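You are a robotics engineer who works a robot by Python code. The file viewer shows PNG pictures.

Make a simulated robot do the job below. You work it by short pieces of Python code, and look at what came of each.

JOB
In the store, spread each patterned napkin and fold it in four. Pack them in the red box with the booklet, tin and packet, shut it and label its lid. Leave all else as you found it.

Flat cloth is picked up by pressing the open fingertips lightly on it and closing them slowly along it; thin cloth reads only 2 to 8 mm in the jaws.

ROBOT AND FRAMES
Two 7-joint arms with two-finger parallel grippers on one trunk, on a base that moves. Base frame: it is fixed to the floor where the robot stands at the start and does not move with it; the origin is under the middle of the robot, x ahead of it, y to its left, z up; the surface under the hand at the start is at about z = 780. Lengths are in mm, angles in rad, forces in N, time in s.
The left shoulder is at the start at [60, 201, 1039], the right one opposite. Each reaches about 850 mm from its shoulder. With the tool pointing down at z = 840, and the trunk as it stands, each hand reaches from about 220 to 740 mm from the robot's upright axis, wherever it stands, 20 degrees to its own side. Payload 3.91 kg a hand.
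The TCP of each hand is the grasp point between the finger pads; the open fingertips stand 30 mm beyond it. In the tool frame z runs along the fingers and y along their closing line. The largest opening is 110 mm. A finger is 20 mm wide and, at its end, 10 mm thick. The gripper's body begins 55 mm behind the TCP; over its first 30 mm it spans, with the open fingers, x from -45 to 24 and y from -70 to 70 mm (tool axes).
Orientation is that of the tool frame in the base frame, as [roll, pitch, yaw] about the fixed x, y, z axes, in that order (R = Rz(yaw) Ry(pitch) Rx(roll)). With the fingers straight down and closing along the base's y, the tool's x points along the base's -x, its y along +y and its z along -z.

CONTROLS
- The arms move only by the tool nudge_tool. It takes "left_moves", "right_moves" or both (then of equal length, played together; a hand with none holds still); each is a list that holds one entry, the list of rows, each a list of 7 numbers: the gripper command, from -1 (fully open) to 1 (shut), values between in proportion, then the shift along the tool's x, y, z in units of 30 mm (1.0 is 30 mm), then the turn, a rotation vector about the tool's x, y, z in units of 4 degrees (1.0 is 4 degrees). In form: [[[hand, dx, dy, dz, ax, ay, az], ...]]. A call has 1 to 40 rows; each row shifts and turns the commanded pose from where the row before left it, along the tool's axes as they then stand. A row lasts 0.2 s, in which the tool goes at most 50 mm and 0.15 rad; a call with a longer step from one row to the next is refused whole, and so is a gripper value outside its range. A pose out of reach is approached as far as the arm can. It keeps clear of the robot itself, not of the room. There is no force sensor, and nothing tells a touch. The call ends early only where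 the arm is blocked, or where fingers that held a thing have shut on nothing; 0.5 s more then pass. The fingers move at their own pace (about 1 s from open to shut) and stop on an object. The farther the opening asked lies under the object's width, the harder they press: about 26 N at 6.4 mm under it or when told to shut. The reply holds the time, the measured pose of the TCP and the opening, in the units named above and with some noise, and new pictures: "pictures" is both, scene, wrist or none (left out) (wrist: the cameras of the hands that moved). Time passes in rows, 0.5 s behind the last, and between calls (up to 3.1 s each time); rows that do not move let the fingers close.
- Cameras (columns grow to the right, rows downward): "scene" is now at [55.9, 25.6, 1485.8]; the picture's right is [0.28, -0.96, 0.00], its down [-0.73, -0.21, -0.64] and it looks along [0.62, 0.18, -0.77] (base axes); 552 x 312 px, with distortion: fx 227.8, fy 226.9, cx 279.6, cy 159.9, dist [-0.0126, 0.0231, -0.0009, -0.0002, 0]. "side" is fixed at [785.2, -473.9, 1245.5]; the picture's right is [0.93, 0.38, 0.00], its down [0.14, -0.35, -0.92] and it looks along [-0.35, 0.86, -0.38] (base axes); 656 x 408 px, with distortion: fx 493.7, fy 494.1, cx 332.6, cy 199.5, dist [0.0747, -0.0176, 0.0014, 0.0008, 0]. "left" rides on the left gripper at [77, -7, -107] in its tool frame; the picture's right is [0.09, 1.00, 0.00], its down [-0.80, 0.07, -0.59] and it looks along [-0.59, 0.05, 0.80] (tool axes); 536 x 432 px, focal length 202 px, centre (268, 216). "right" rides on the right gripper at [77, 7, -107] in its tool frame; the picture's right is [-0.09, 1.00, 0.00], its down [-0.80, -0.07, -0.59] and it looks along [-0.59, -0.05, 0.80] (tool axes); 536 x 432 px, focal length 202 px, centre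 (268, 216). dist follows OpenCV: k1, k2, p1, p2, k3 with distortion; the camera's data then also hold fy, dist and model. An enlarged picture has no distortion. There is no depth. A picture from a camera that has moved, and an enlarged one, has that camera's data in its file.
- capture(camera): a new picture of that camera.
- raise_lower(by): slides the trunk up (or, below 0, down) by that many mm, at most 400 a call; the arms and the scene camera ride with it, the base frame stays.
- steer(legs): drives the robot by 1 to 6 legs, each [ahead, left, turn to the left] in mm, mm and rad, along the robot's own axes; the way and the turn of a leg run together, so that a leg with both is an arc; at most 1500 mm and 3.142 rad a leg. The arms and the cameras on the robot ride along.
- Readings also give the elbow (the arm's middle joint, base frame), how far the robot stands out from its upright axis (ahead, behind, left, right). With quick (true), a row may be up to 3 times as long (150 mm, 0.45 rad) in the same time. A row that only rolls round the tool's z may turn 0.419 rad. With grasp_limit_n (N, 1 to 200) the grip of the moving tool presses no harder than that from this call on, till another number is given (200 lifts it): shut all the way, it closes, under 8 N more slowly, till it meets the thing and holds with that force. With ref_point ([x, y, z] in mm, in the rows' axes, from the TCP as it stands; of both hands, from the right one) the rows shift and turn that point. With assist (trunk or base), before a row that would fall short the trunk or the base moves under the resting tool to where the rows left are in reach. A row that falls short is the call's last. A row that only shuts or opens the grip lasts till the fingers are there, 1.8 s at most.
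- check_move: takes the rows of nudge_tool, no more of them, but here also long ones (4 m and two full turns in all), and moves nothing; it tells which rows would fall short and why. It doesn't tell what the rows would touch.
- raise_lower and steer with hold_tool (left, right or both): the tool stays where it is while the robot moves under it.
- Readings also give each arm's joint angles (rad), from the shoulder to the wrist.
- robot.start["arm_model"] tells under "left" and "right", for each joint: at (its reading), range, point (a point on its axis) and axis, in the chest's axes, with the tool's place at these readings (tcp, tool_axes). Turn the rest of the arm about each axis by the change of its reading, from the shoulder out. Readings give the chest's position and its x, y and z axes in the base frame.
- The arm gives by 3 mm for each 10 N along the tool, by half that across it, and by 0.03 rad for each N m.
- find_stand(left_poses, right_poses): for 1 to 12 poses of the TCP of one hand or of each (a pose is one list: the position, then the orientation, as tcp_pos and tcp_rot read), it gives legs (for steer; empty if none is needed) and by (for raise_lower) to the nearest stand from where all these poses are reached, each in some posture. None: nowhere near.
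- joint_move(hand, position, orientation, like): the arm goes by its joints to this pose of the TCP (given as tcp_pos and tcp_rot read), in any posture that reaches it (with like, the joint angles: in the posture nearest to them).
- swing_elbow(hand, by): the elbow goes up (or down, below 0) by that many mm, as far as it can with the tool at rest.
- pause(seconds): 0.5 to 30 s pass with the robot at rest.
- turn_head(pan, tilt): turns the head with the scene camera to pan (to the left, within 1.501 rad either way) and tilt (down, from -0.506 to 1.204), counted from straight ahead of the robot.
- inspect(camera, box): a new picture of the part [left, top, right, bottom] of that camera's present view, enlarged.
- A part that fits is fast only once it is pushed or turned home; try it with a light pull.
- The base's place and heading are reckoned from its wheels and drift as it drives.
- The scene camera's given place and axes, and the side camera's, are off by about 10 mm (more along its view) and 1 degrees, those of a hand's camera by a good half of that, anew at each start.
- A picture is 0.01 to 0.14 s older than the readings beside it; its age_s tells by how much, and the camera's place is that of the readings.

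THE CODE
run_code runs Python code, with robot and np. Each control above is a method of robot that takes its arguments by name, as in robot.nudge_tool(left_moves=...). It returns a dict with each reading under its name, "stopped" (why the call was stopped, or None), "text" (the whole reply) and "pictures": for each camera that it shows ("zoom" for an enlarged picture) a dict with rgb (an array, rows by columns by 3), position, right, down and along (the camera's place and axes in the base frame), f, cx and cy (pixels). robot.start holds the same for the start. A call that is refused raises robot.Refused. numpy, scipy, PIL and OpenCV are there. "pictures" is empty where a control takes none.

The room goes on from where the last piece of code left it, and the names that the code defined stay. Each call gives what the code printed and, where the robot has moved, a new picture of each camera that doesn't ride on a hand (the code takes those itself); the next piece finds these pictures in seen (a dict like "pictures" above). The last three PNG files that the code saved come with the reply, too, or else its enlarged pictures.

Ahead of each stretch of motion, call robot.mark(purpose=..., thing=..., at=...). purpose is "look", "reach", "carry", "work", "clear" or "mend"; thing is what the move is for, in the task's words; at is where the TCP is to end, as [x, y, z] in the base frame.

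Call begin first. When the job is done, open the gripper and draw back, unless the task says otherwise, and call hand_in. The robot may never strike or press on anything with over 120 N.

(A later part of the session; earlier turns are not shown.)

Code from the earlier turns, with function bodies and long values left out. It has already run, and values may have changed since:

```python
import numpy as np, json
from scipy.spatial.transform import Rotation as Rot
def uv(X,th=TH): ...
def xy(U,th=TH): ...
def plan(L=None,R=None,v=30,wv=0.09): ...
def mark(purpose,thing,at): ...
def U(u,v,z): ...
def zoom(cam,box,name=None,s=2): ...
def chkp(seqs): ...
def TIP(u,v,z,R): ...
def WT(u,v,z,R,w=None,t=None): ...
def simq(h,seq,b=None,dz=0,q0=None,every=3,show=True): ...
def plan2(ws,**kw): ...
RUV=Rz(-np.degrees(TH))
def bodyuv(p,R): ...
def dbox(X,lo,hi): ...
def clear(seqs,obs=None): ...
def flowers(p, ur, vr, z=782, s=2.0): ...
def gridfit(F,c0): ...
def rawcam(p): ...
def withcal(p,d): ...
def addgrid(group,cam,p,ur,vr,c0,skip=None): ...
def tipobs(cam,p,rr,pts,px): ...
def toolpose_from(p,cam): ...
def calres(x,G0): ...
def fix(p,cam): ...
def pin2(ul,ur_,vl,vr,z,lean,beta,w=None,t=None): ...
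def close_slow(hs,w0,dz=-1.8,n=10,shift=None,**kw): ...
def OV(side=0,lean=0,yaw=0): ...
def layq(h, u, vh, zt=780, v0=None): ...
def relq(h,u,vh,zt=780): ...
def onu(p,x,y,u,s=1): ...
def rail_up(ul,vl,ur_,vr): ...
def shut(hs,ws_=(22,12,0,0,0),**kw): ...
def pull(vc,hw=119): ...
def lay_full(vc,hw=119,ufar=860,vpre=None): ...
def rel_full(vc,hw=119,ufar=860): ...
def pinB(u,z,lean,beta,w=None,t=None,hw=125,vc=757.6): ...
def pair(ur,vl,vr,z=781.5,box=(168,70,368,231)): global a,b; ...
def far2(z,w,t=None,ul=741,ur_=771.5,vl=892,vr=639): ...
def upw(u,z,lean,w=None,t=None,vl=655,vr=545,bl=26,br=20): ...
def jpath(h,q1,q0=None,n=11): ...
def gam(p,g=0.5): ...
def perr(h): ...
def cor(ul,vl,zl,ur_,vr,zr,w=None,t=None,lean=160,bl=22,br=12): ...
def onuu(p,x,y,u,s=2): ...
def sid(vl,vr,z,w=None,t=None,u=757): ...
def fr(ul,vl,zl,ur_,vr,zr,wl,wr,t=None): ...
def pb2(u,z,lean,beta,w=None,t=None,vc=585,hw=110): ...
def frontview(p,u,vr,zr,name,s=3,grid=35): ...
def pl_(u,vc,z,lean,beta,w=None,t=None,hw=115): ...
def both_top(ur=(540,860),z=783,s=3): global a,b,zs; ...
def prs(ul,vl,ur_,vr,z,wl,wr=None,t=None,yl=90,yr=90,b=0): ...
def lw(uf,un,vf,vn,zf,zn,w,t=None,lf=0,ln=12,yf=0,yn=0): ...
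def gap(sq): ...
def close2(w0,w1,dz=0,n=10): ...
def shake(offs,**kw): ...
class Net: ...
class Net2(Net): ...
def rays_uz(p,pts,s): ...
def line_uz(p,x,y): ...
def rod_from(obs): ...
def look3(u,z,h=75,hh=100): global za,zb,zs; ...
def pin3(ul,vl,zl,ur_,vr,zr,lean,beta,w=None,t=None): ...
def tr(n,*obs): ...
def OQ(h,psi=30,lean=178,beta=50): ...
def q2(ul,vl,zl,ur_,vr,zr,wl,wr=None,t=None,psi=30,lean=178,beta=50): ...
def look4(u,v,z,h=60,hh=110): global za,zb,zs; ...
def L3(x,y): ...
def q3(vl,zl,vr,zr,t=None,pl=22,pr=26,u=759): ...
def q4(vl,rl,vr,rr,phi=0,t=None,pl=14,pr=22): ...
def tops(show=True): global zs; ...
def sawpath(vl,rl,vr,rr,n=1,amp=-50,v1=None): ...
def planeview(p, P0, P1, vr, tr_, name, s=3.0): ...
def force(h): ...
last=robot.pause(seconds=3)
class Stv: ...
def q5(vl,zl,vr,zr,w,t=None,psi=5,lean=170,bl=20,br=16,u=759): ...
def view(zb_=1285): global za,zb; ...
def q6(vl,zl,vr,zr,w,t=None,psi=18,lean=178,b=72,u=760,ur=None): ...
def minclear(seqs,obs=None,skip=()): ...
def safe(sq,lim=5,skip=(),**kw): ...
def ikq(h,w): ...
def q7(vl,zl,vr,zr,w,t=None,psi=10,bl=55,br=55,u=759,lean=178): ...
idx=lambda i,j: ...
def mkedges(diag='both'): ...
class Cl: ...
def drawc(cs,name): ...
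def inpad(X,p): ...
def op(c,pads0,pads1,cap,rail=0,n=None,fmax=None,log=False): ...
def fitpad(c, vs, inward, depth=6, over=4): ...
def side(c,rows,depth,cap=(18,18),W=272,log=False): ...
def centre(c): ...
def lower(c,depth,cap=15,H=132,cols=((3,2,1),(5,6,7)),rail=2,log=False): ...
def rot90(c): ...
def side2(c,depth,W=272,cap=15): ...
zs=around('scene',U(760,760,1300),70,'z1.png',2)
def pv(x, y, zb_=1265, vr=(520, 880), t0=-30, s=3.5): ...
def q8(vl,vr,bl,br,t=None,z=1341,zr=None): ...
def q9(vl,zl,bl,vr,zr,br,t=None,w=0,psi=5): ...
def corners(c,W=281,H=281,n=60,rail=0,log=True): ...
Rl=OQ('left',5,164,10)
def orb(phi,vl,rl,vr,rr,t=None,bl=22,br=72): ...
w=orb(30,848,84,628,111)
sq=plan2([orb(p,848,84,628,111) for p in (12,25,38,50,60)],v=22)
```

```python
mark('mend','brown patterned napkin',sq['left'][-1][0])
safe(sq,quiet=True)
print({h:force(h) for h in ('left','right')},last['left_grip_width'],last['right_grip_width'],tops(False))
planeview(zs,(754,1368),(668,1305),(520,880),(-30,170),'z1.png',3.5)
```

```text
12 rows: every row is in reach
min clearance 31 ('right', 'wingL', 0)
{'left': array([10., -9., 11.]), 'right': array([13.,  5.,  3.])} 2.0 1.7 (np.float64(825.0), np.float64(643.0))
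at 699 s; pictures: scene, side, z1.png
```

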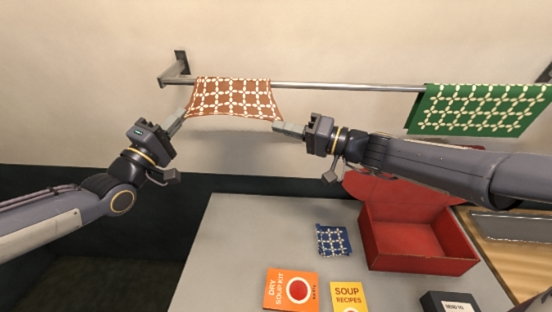

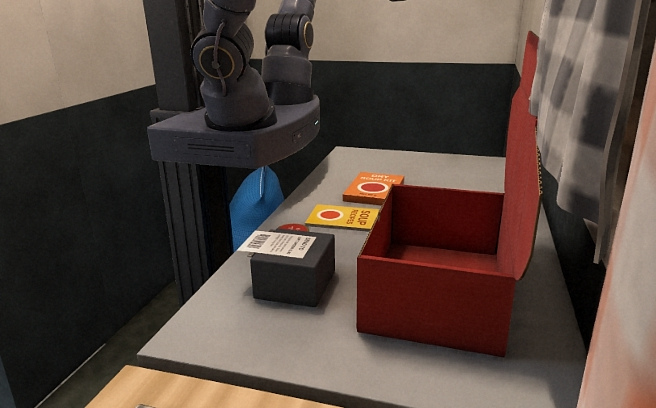

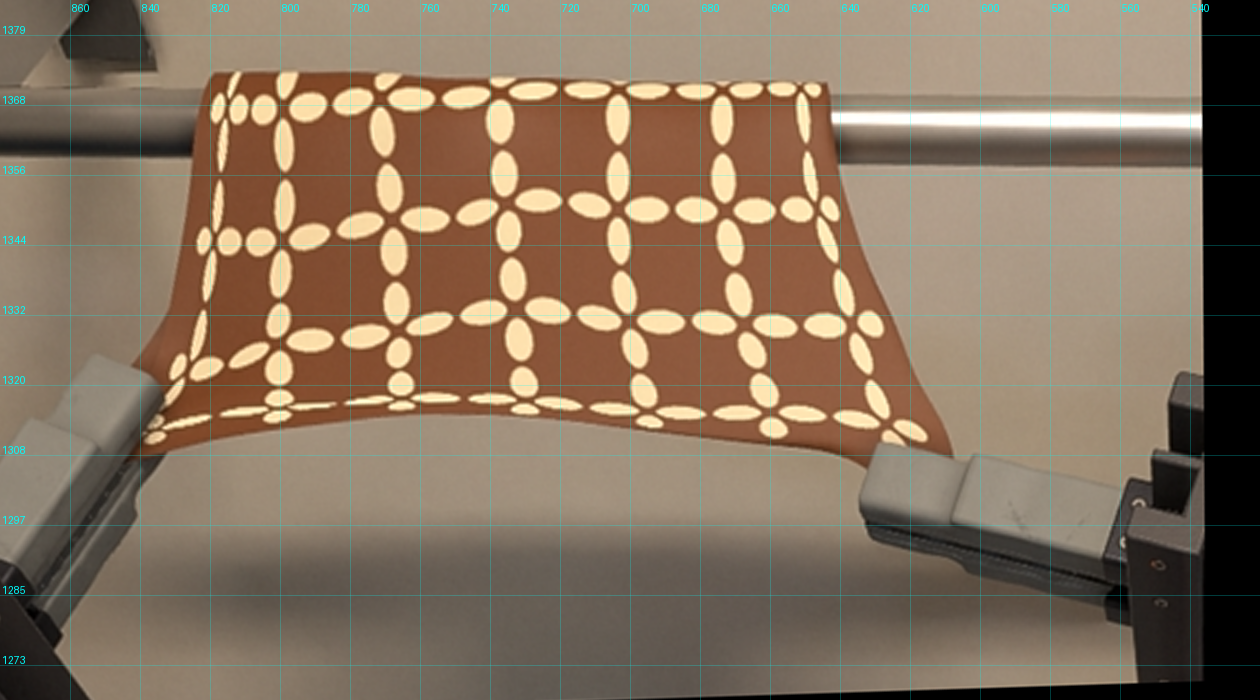

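```python
ws=[orb(p,850,84,626,111) for p in (45,30,15,2)]
sq=plan2(ws,v=24,wv=0.11); safe(sq,quiet=True)
print({h:force(h) for h in ('left','right')},last['left_grip_width'],last['right_grip_width'],tops(False))
view(1250)
```

```text
10 rows: every row is in reach
min clearance 28 ('right', 'wingL', 9)
{'left': array([-11., -15.,  15.]), 'right': array([-10.,   8.,  18.])} 2.0 1.7 (np.float64(825.0), np.float64(643.0))
{'left': array([-11., -15.,  15.]), 'right': array([-10.,   8.,  18.])} 2.0 1.7 (np.float64(825.0), np.float64(643.0))
at 702 s; pictures: scene, side, z1.png
```

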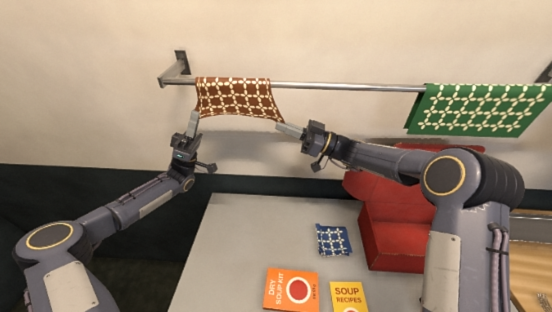

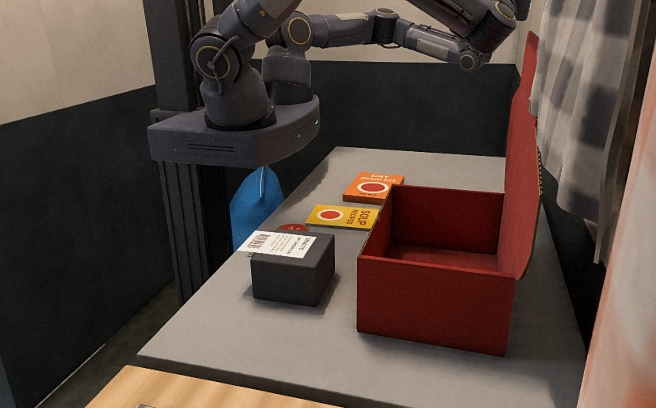

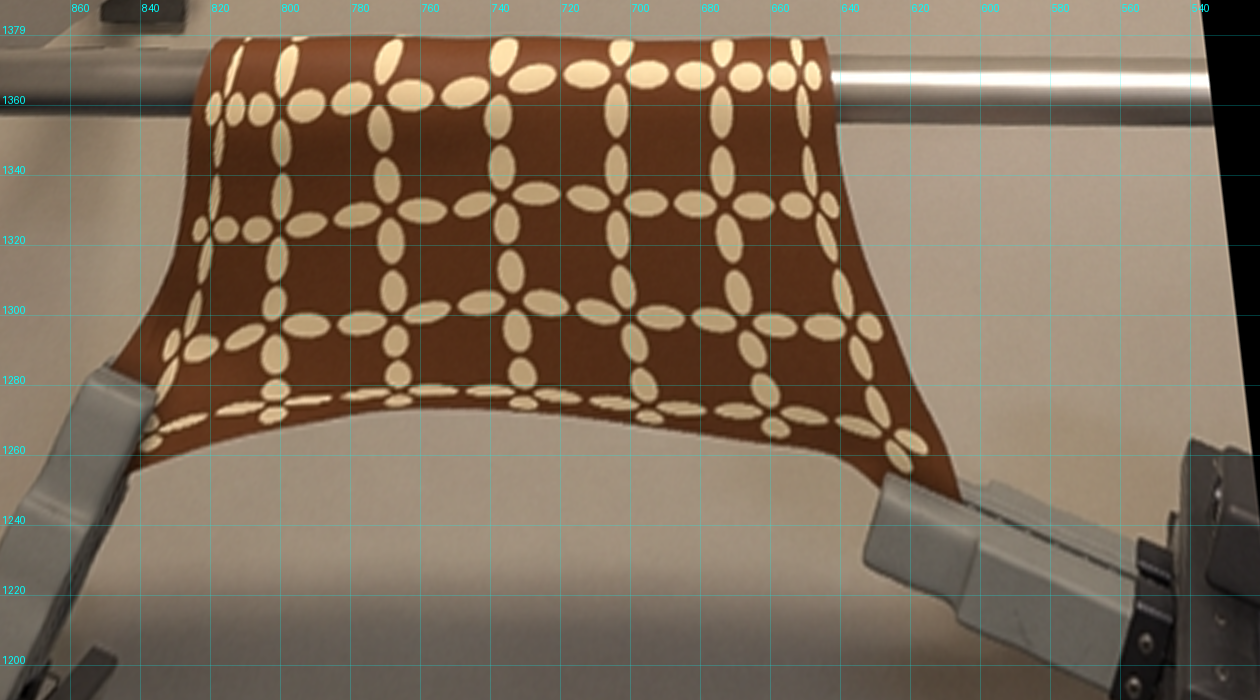

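```python
sq=plan(L=[WT(760,843,1281,OQ('left',5,168,21),0,t=3)],R=[WT(757,635,1256,OQ('right',7,178,72),0,t=3)]); safe(sq,quiet=True); view(1255)
Rr=OQ('right',6,178,76)
mark('mend','brown patterned napkin',TIP(759,708,1246,Rr))
sq=plan(R=[WT(758,635,1255,OQ('right',7,178,72),44,t=2),WT(759,660,1240,OQ('right',6,178,75),56),WT(759,708,1246,Rr,56)],v=18); clear(sq); safe(sq,quiet=True)
za=zoom('left',[165,0,355,240],'z3.png',2); zb=zoom('right',[195,100,345,290],'z2.png',2); view(1265)
```

```text
3 rows: every row is in reach
min clearance 29 ('right', 'wingL', 0)
{'left': array([2., 4., 0.]), 'right': array([ 2., -0., -1.])} 2.0 1.7 (np.float64(824.0), np.float64(646.0))
  right clearance {'wingL': (25, 3)}
7 rows: every row is in reach
min clearance 25 ('right', 'wingL', 3)
{'left': array([ 4.,  4., -0.]), 'right': array([-1.,  3., -3.])} 2.0 55.7 (np.float64(828.0), np.float64(659.0))
at 705 s; pictures: scene, side, z3.png, z2.png, z1.png
```

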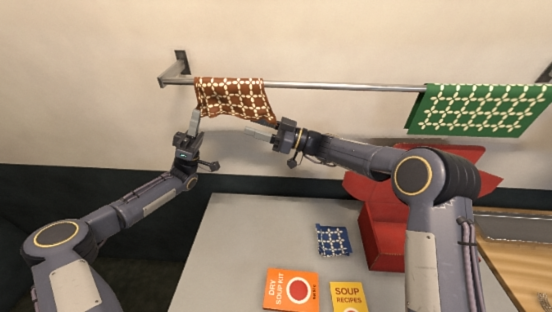

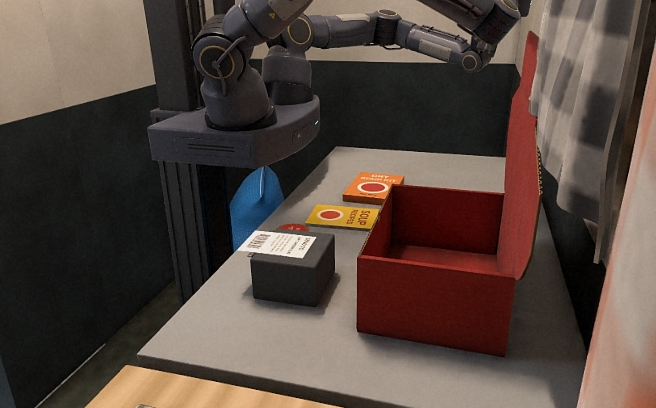

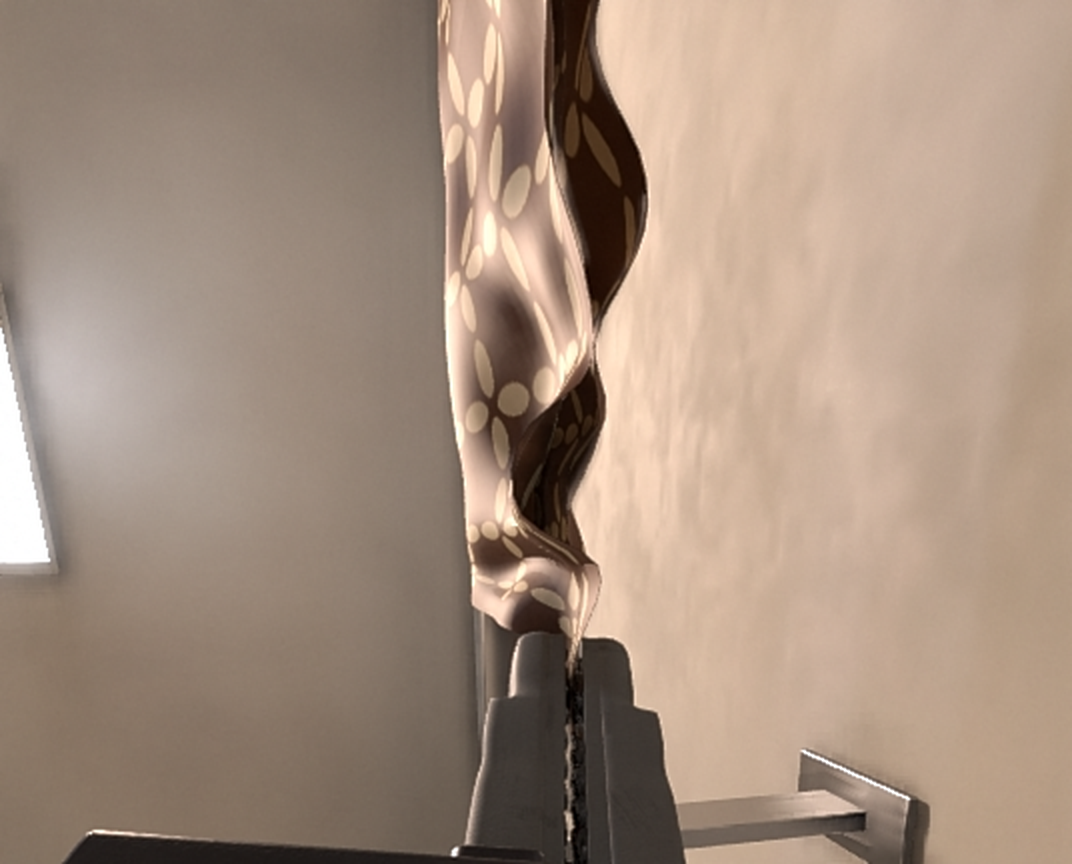

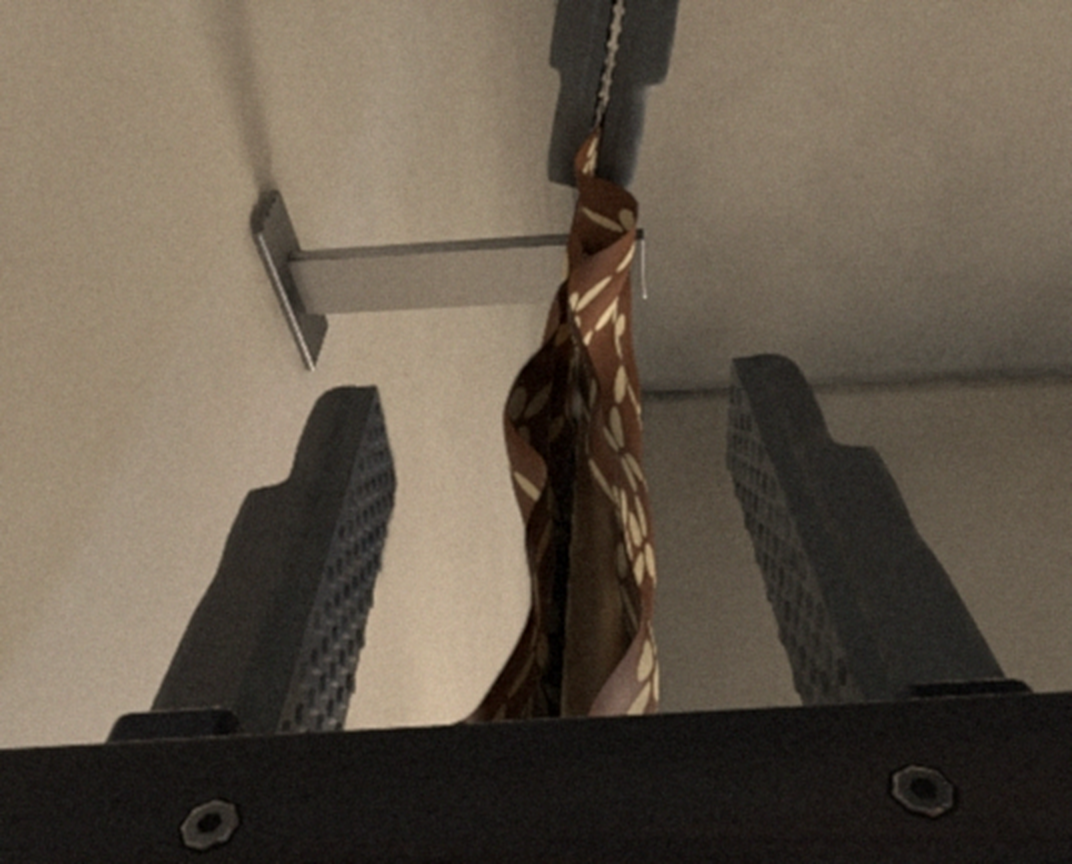

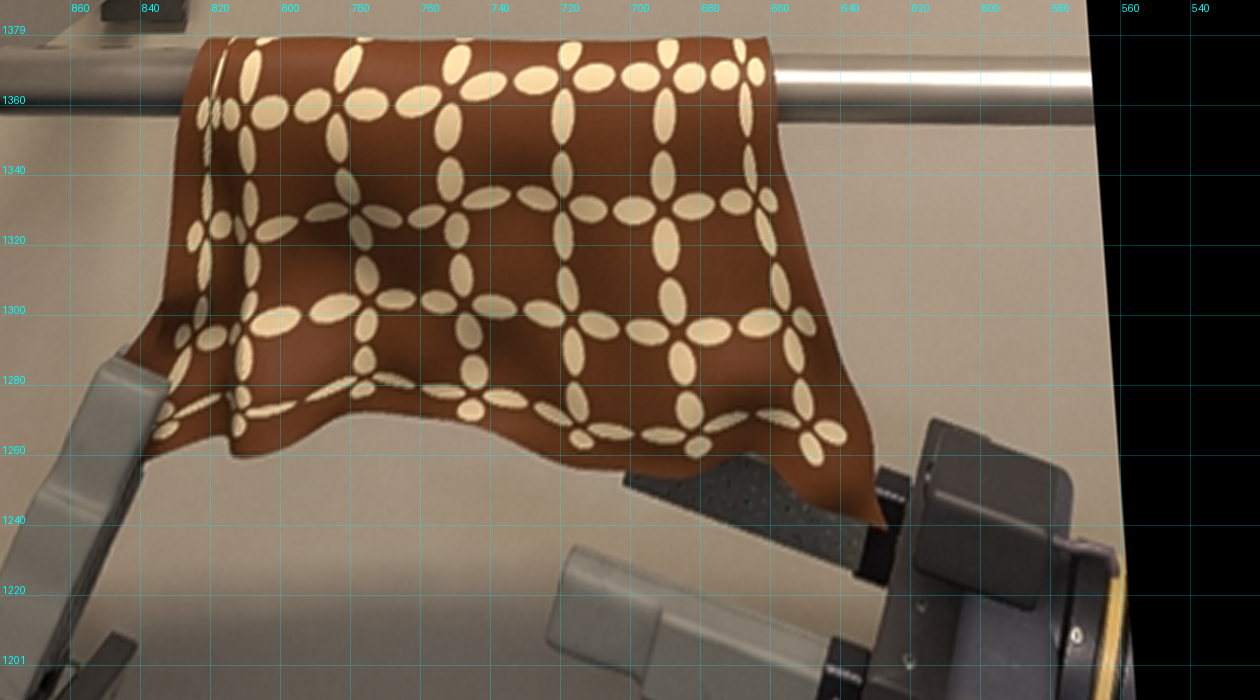

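```python
for n,(p,q) in {'B1':((648,190),(505,420)),'B2':((595,335),(565,285)),'B0':((597,45),(545,470)),'F1':((592,345),(570,290)),'F2':((512,480),(637,205)),'F0':((548,110),(594,400))}.items():
    tr(n,(za,)+p,(zb,)+q)
tr('F5',pv(580,468),(zb,588,455)); tr('F6',pv(697,478),(zb,640,610)); tr('F4',pv(470,432),(zb,594,400))
```

```text
B1 [ 777.4  749.6 1283.2] [0.2, 0.2]
B2 [ 763.6  779.1 1268.7] [0.7, 0.7]
B0 [ 766.   730.5 1279.6] [0.4, 0.4]
F1 [ 763.2  780.2 1270.9] [0.2, 0.2]
F2 [ 747.1  804.6 1264.8] [0.7, 0.7]
F0 [ 755.6  744.4 1272.9] [0.5, 0.5]
F5 [ 755.2  714.2 1258.8] [0.8, 0.8]
F6 [ 745.8  680.7 1261.1] [2.1, 2.1]
F4 [ 755.1  743.9 1270.4] [1.6, 1.6]
at 705 s; pictures: none, as the robot has not moved
```

```python
Rr=OQ('right',6,172,76)
sq=plan(R=[WT(768,722,1272,Rr,52,t=4),WT(776,722,1273,Rr,24,t=2),WT(776,722,1273.2,Rr,0,t=1)]); safe(sq,quiet=True); print(last['right_grip_width'])
assert last['right_grip_width']>0.3
Rl=OQ('left',5,178,78)
mark('mend','brown patterned napkin',TIP(759,772,1252,Rl))
sq=plan(L=[WT(760,843,1281.2,OQ('left',5,168,21),44,t=2),WT(760,862,1250,OQ('left',6,172,40),56),WT(760,835,1238,OQ('left',6,178,70),58),WT(761,772,1252,Rl,56)],v=20); clear(sq); safe(sq,quiet=True)
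za=zoom('left',[185,90,345,290],'z3.png',2); zb=zoom('right',[195,60,345,250],'z2.png',2); view(1265)
```

```text
7 rows: every row is in reach
min clearance 52 ('right', 'rod', 6)
2.0
  left clearance {}
15 rows: every row is in reach
min clearance 66 ('left', 'bracket', 14)
{'left': array([ 2.,  1., -3.]), 'right': array([ 0.,  3., -1.])} 56.8 2.0 (np.float64(832.0), np.float64(660.0))
at 716 s; pictures: scene, side, z3.png, z2.png, z1.png
```

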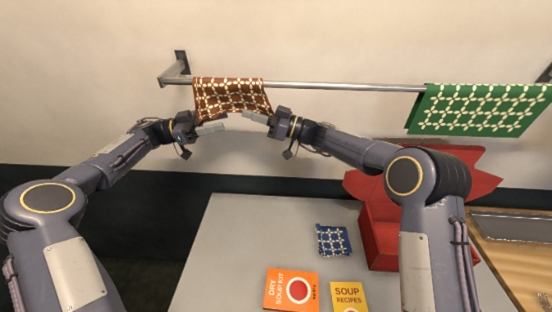

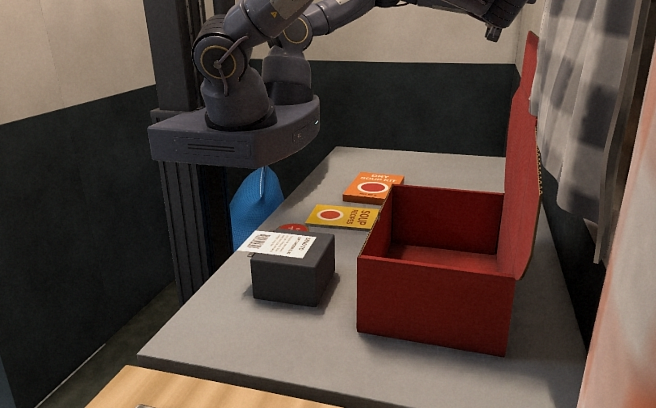

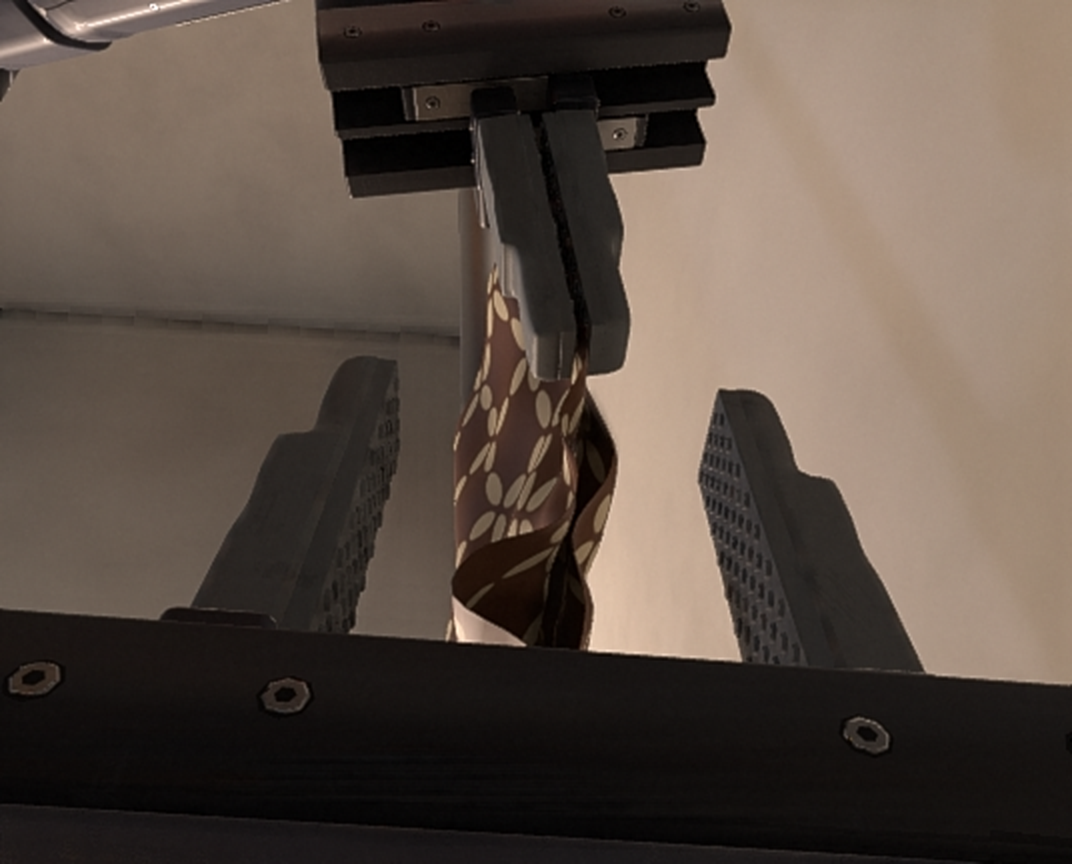

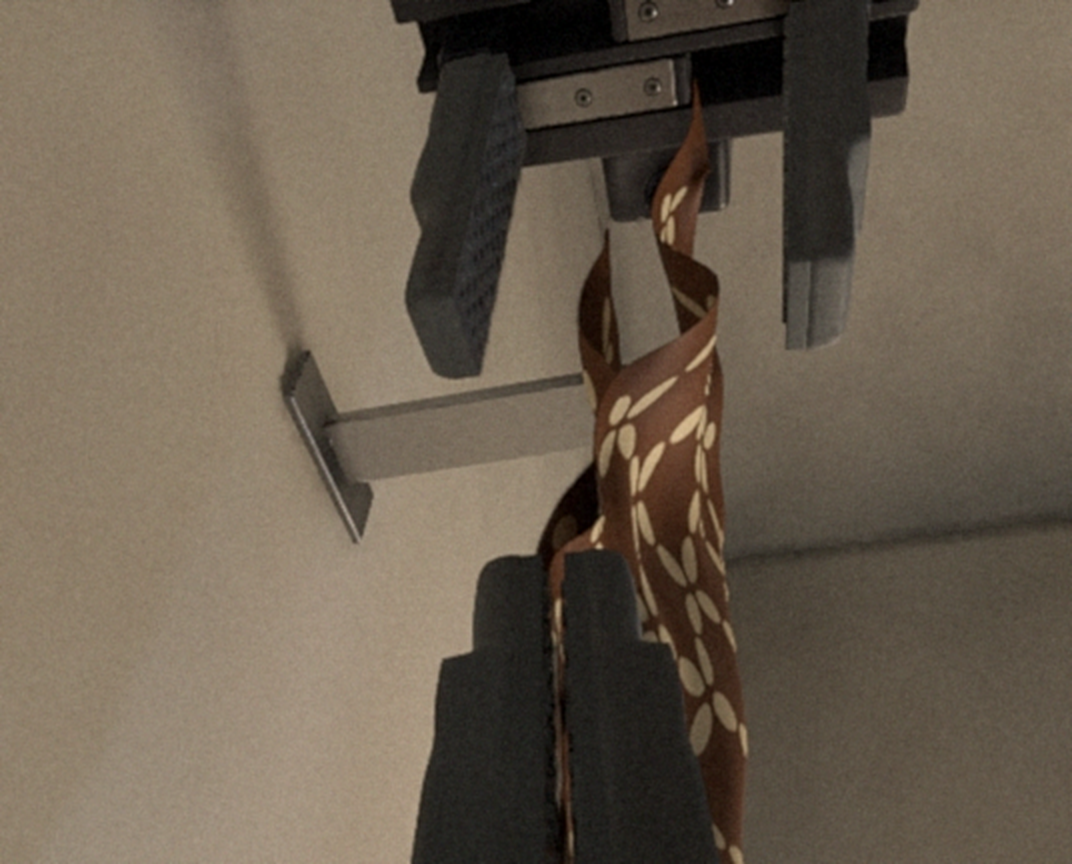

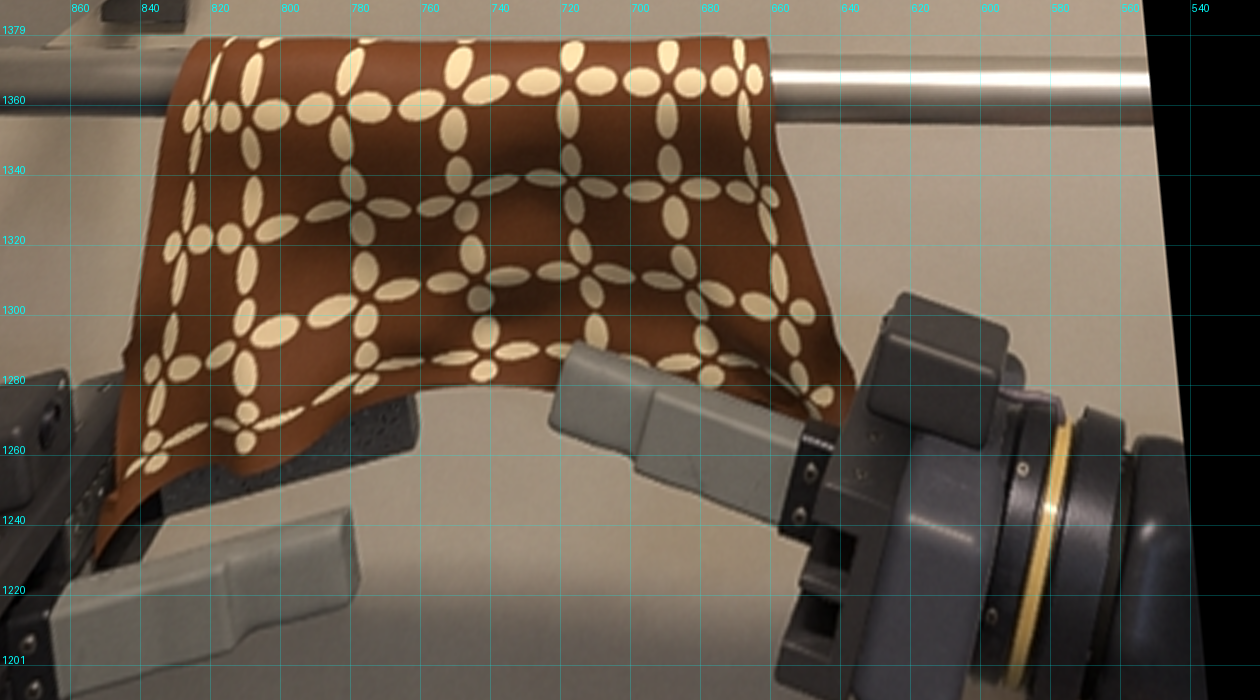

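```python
for n,(p,q) in {'B4':((617,460),(540,550)),'B3':((570,560),(620,372)),'B2':((593,610),(580,310)),'F3':((572,520),(603,400)),'F2':((453,590),(717,285))}.items():
    tr(n,(za,)+p,(zb,)+q)
```

```text
B4 [ 782.3  749.4 1282.3] [0.5, 0.5]
B3 [ 766.4  789.6 1271.4] [0.1, 0.1]
B2 [ 771.5  805.2 1265.4] [3.2, 3.2]
F3 [ 768.5  779.3 1271. ] [1.1, 1.1]
F2 [ 744.8  803.6 1263.8] [0.7, 0.7]
at 716 s; pictures: none, as the robot has not moved
```

```python
Rl=OQ('left',5,176,73)
sq=plan(L=[WT(764,767,1273.5,Rl,50,t=3),WT(766,767,1273.5,Rl,24,t=2),WT(766,767,1273.7,Rl,0,t=1)]); safe(sq,quiet=True); print(last['left_grip_width'])
assert last['left_grip_width']>0.3
mark('mend','brown patterned napkin',TIP(759,766,1250,Rl))
sq=plan2([q9(767,1250,86,718,1253,86,t=6)]); safe(sq,quiet=True)
view(1255)
```

```text
6 rows: every row is in reach
min clearance 57 ('left', 'bracket', 5)
1.7
6 rows: every row is in reach
min clearance 48 ('left', 'bracket', 5)
{'left': array([ 0.,  0., 12.]), 'right': array([-3.,  3.,  5.])} 1.7 2.0 (np.float64(825.0), np.float64(665.0))
at 720 s; pictures: scene, side, z1.png
```

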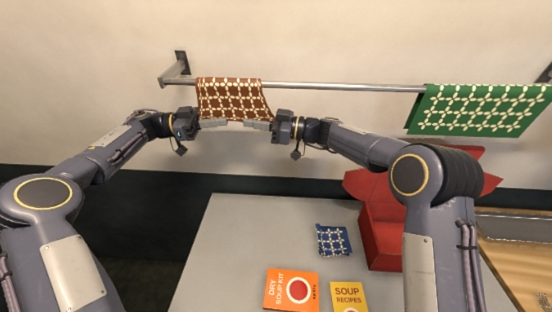

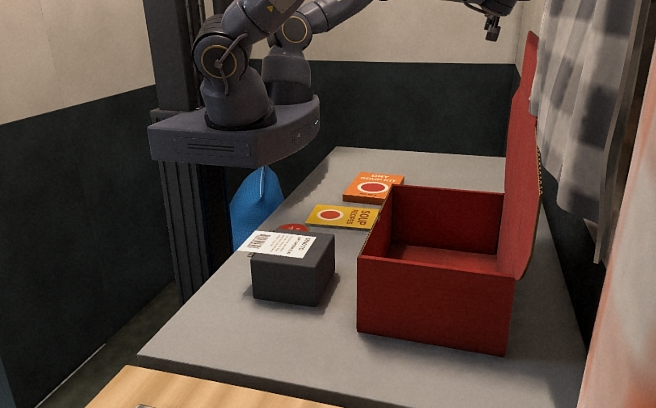

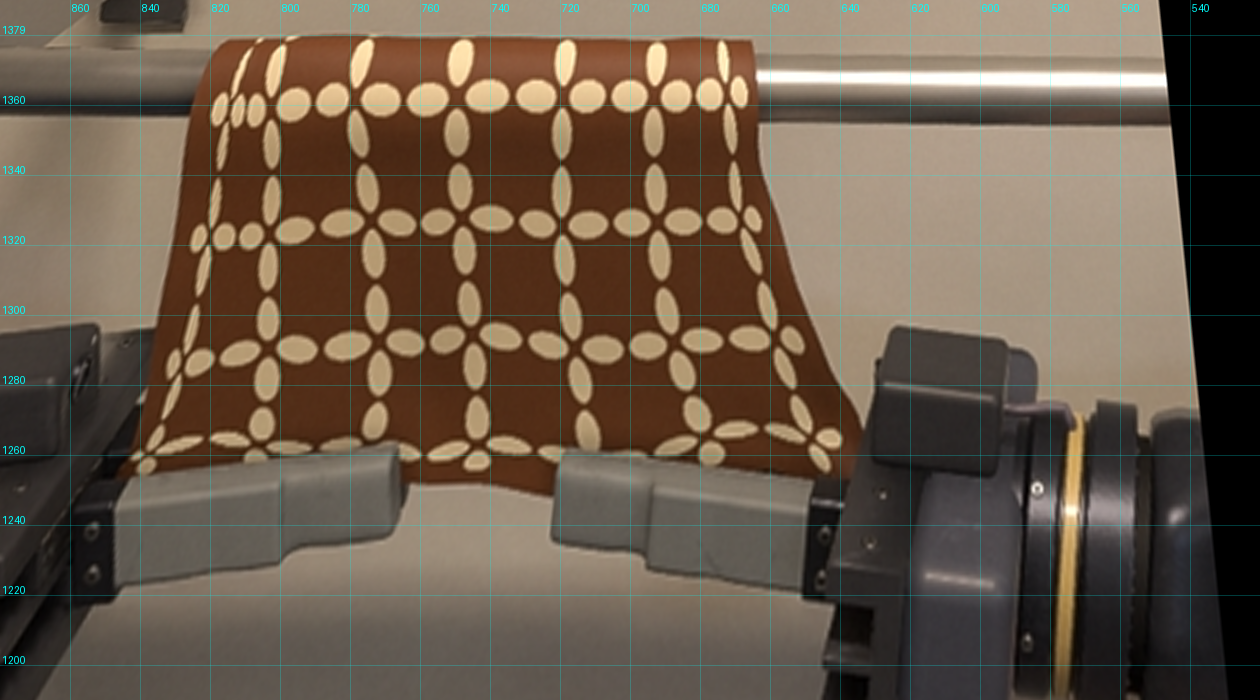

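```python
sq=plan2([q9(767,1259,83,718,1260,84,t=3)]); safe(sq,quiet=True)
Rr=OQ('right',6,170,56)
mark('reach','brown patterned napkin',TIP(746,606,1226,Rr))
sq=plan(R=[WT(759,716,1256,OQ('right',5,178,83),44,t=2),WT(757,660,1230,OQ('right',6,176,74),50),WT(744,606,1228,Rr,30)],v=22); clear(sq); safe(sq,quiet=True)
za=zoom('left',[185,70,345,250],'z3.png',2); zb=zoom('right',[175,90,365,300],'z2.png',2); view(1255)
```

```text
3 rows: every row is in reach
min clearance 47 ('left', 'bracket', 2)
  right clearance {'wingL': (12, 5)}
9 rows: every row is in reach
min clearance 12 ('right', 'wingL', 5)
{'left': array([ 2., -0., -0.]), 'right': array([ 1., -2., -0.])} 1.7 29.4 (np.float64(827.0), np.float64(664.0))
at 725 s; pictures: scene, side, z3.png, z2.png, z1.png
```

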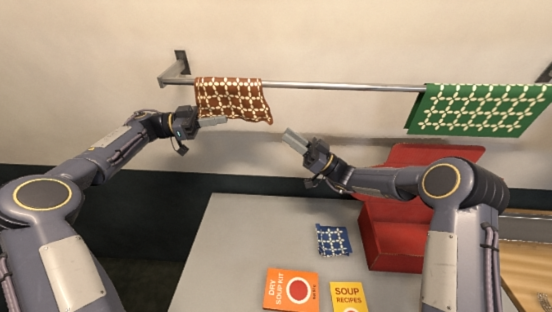

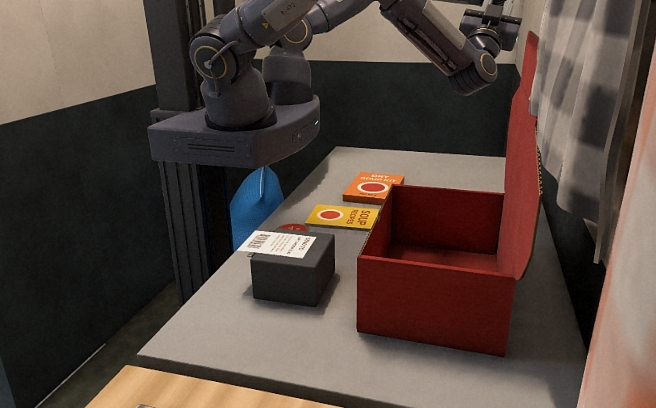

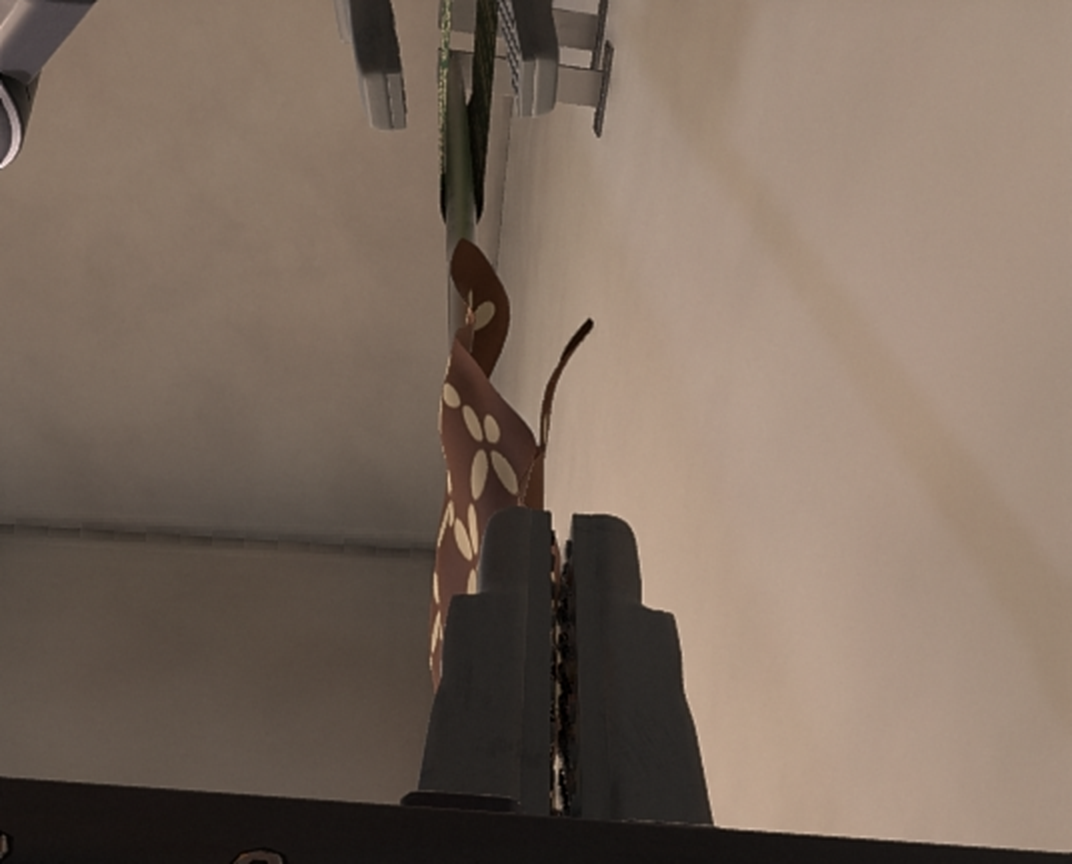

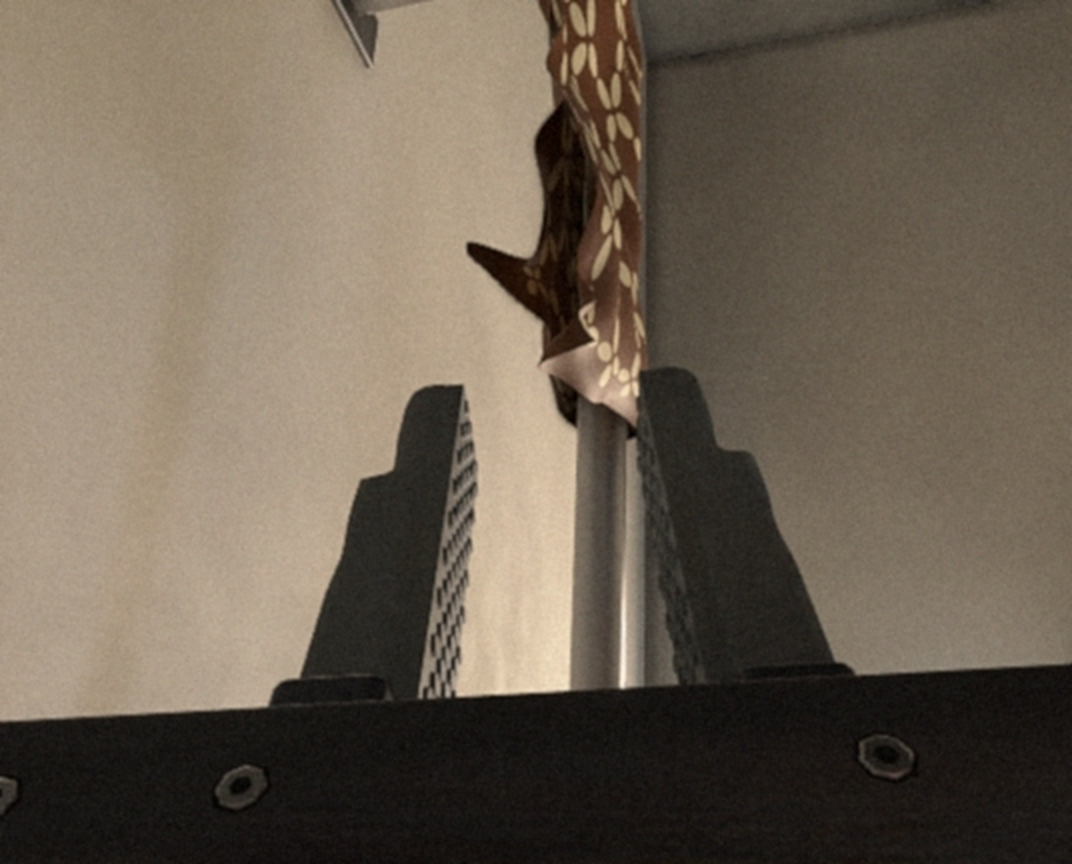

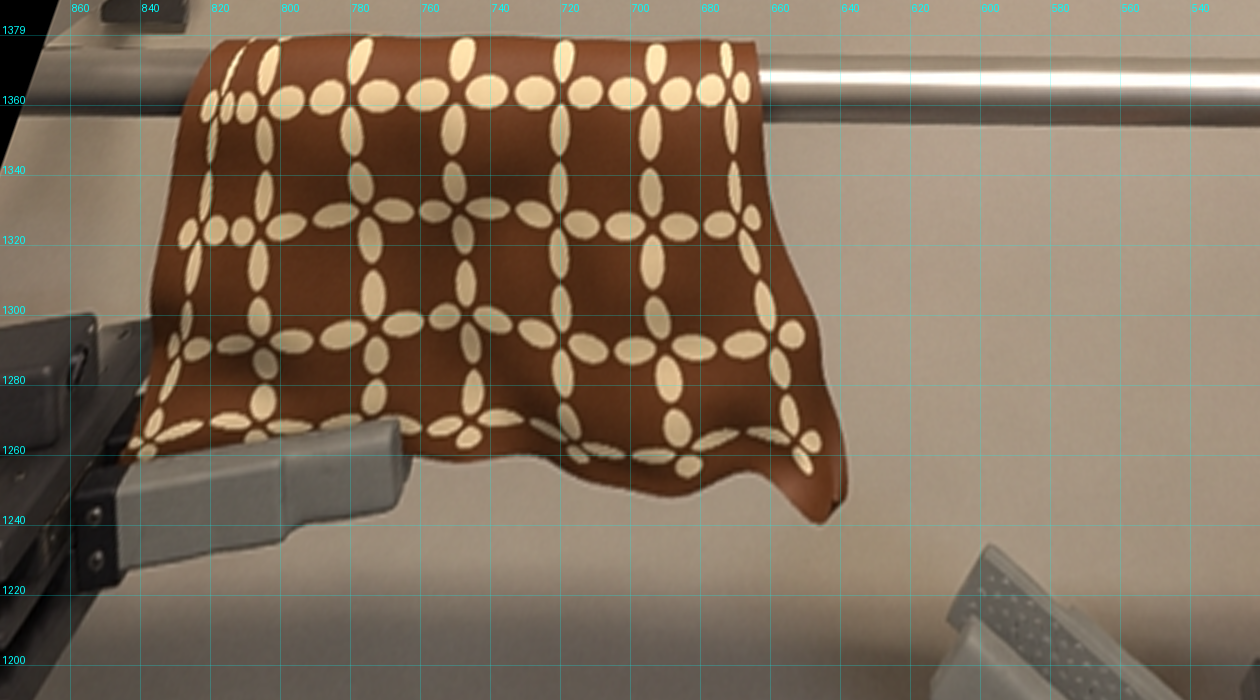

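```python
Rr=OQ('right',4,165,48)
mark('reach','brown patterned napkin',TIP(749,659,1270,Rr))
sq=plan(R=[WT(749,659,1270,Rr,30,t=4),WT(749,659,1270.2,Rr,0,t=1)],v=18); safe(sq,quiet=True); print(last['right_grip_width'])
assert last['right_grip_width']>0.3
Rl=OQ('left',5,168,52)
mark('reach','brown patterned napkin',TIP(744,874,1222,Rl))
sq=plan(L=[WT(759,769,1255,OQ('left',5,178,82),44,t=2),WT(757,825,1226,OQ('left',6,176,72),50),WT(744,876,1222,Rl,30)],v=22); clear(sq); safe(sq,quiet=True)
za=zoom('left',[165,80,355,290],'z3.png',2); zb=zoom('right',[195,0,345,170],'z2.png',2); view(1255)
```

```text
5 rows: every row is in reach
min clearance 28 ('right', 'wingL', 0)
1.7
  left clearance {}
10 rows: every row is in reach
min clearance 48 ('left', 'bracket', 0)
{'left': array([0., 4., 2.]), 'right': array([ 0.,  3., -1.])} 29.7 1.7 (np.float64(827.0), np.float64(664.0))
at 729 s; pictures: scene, side, z3.png, z2.png, z1.png
```

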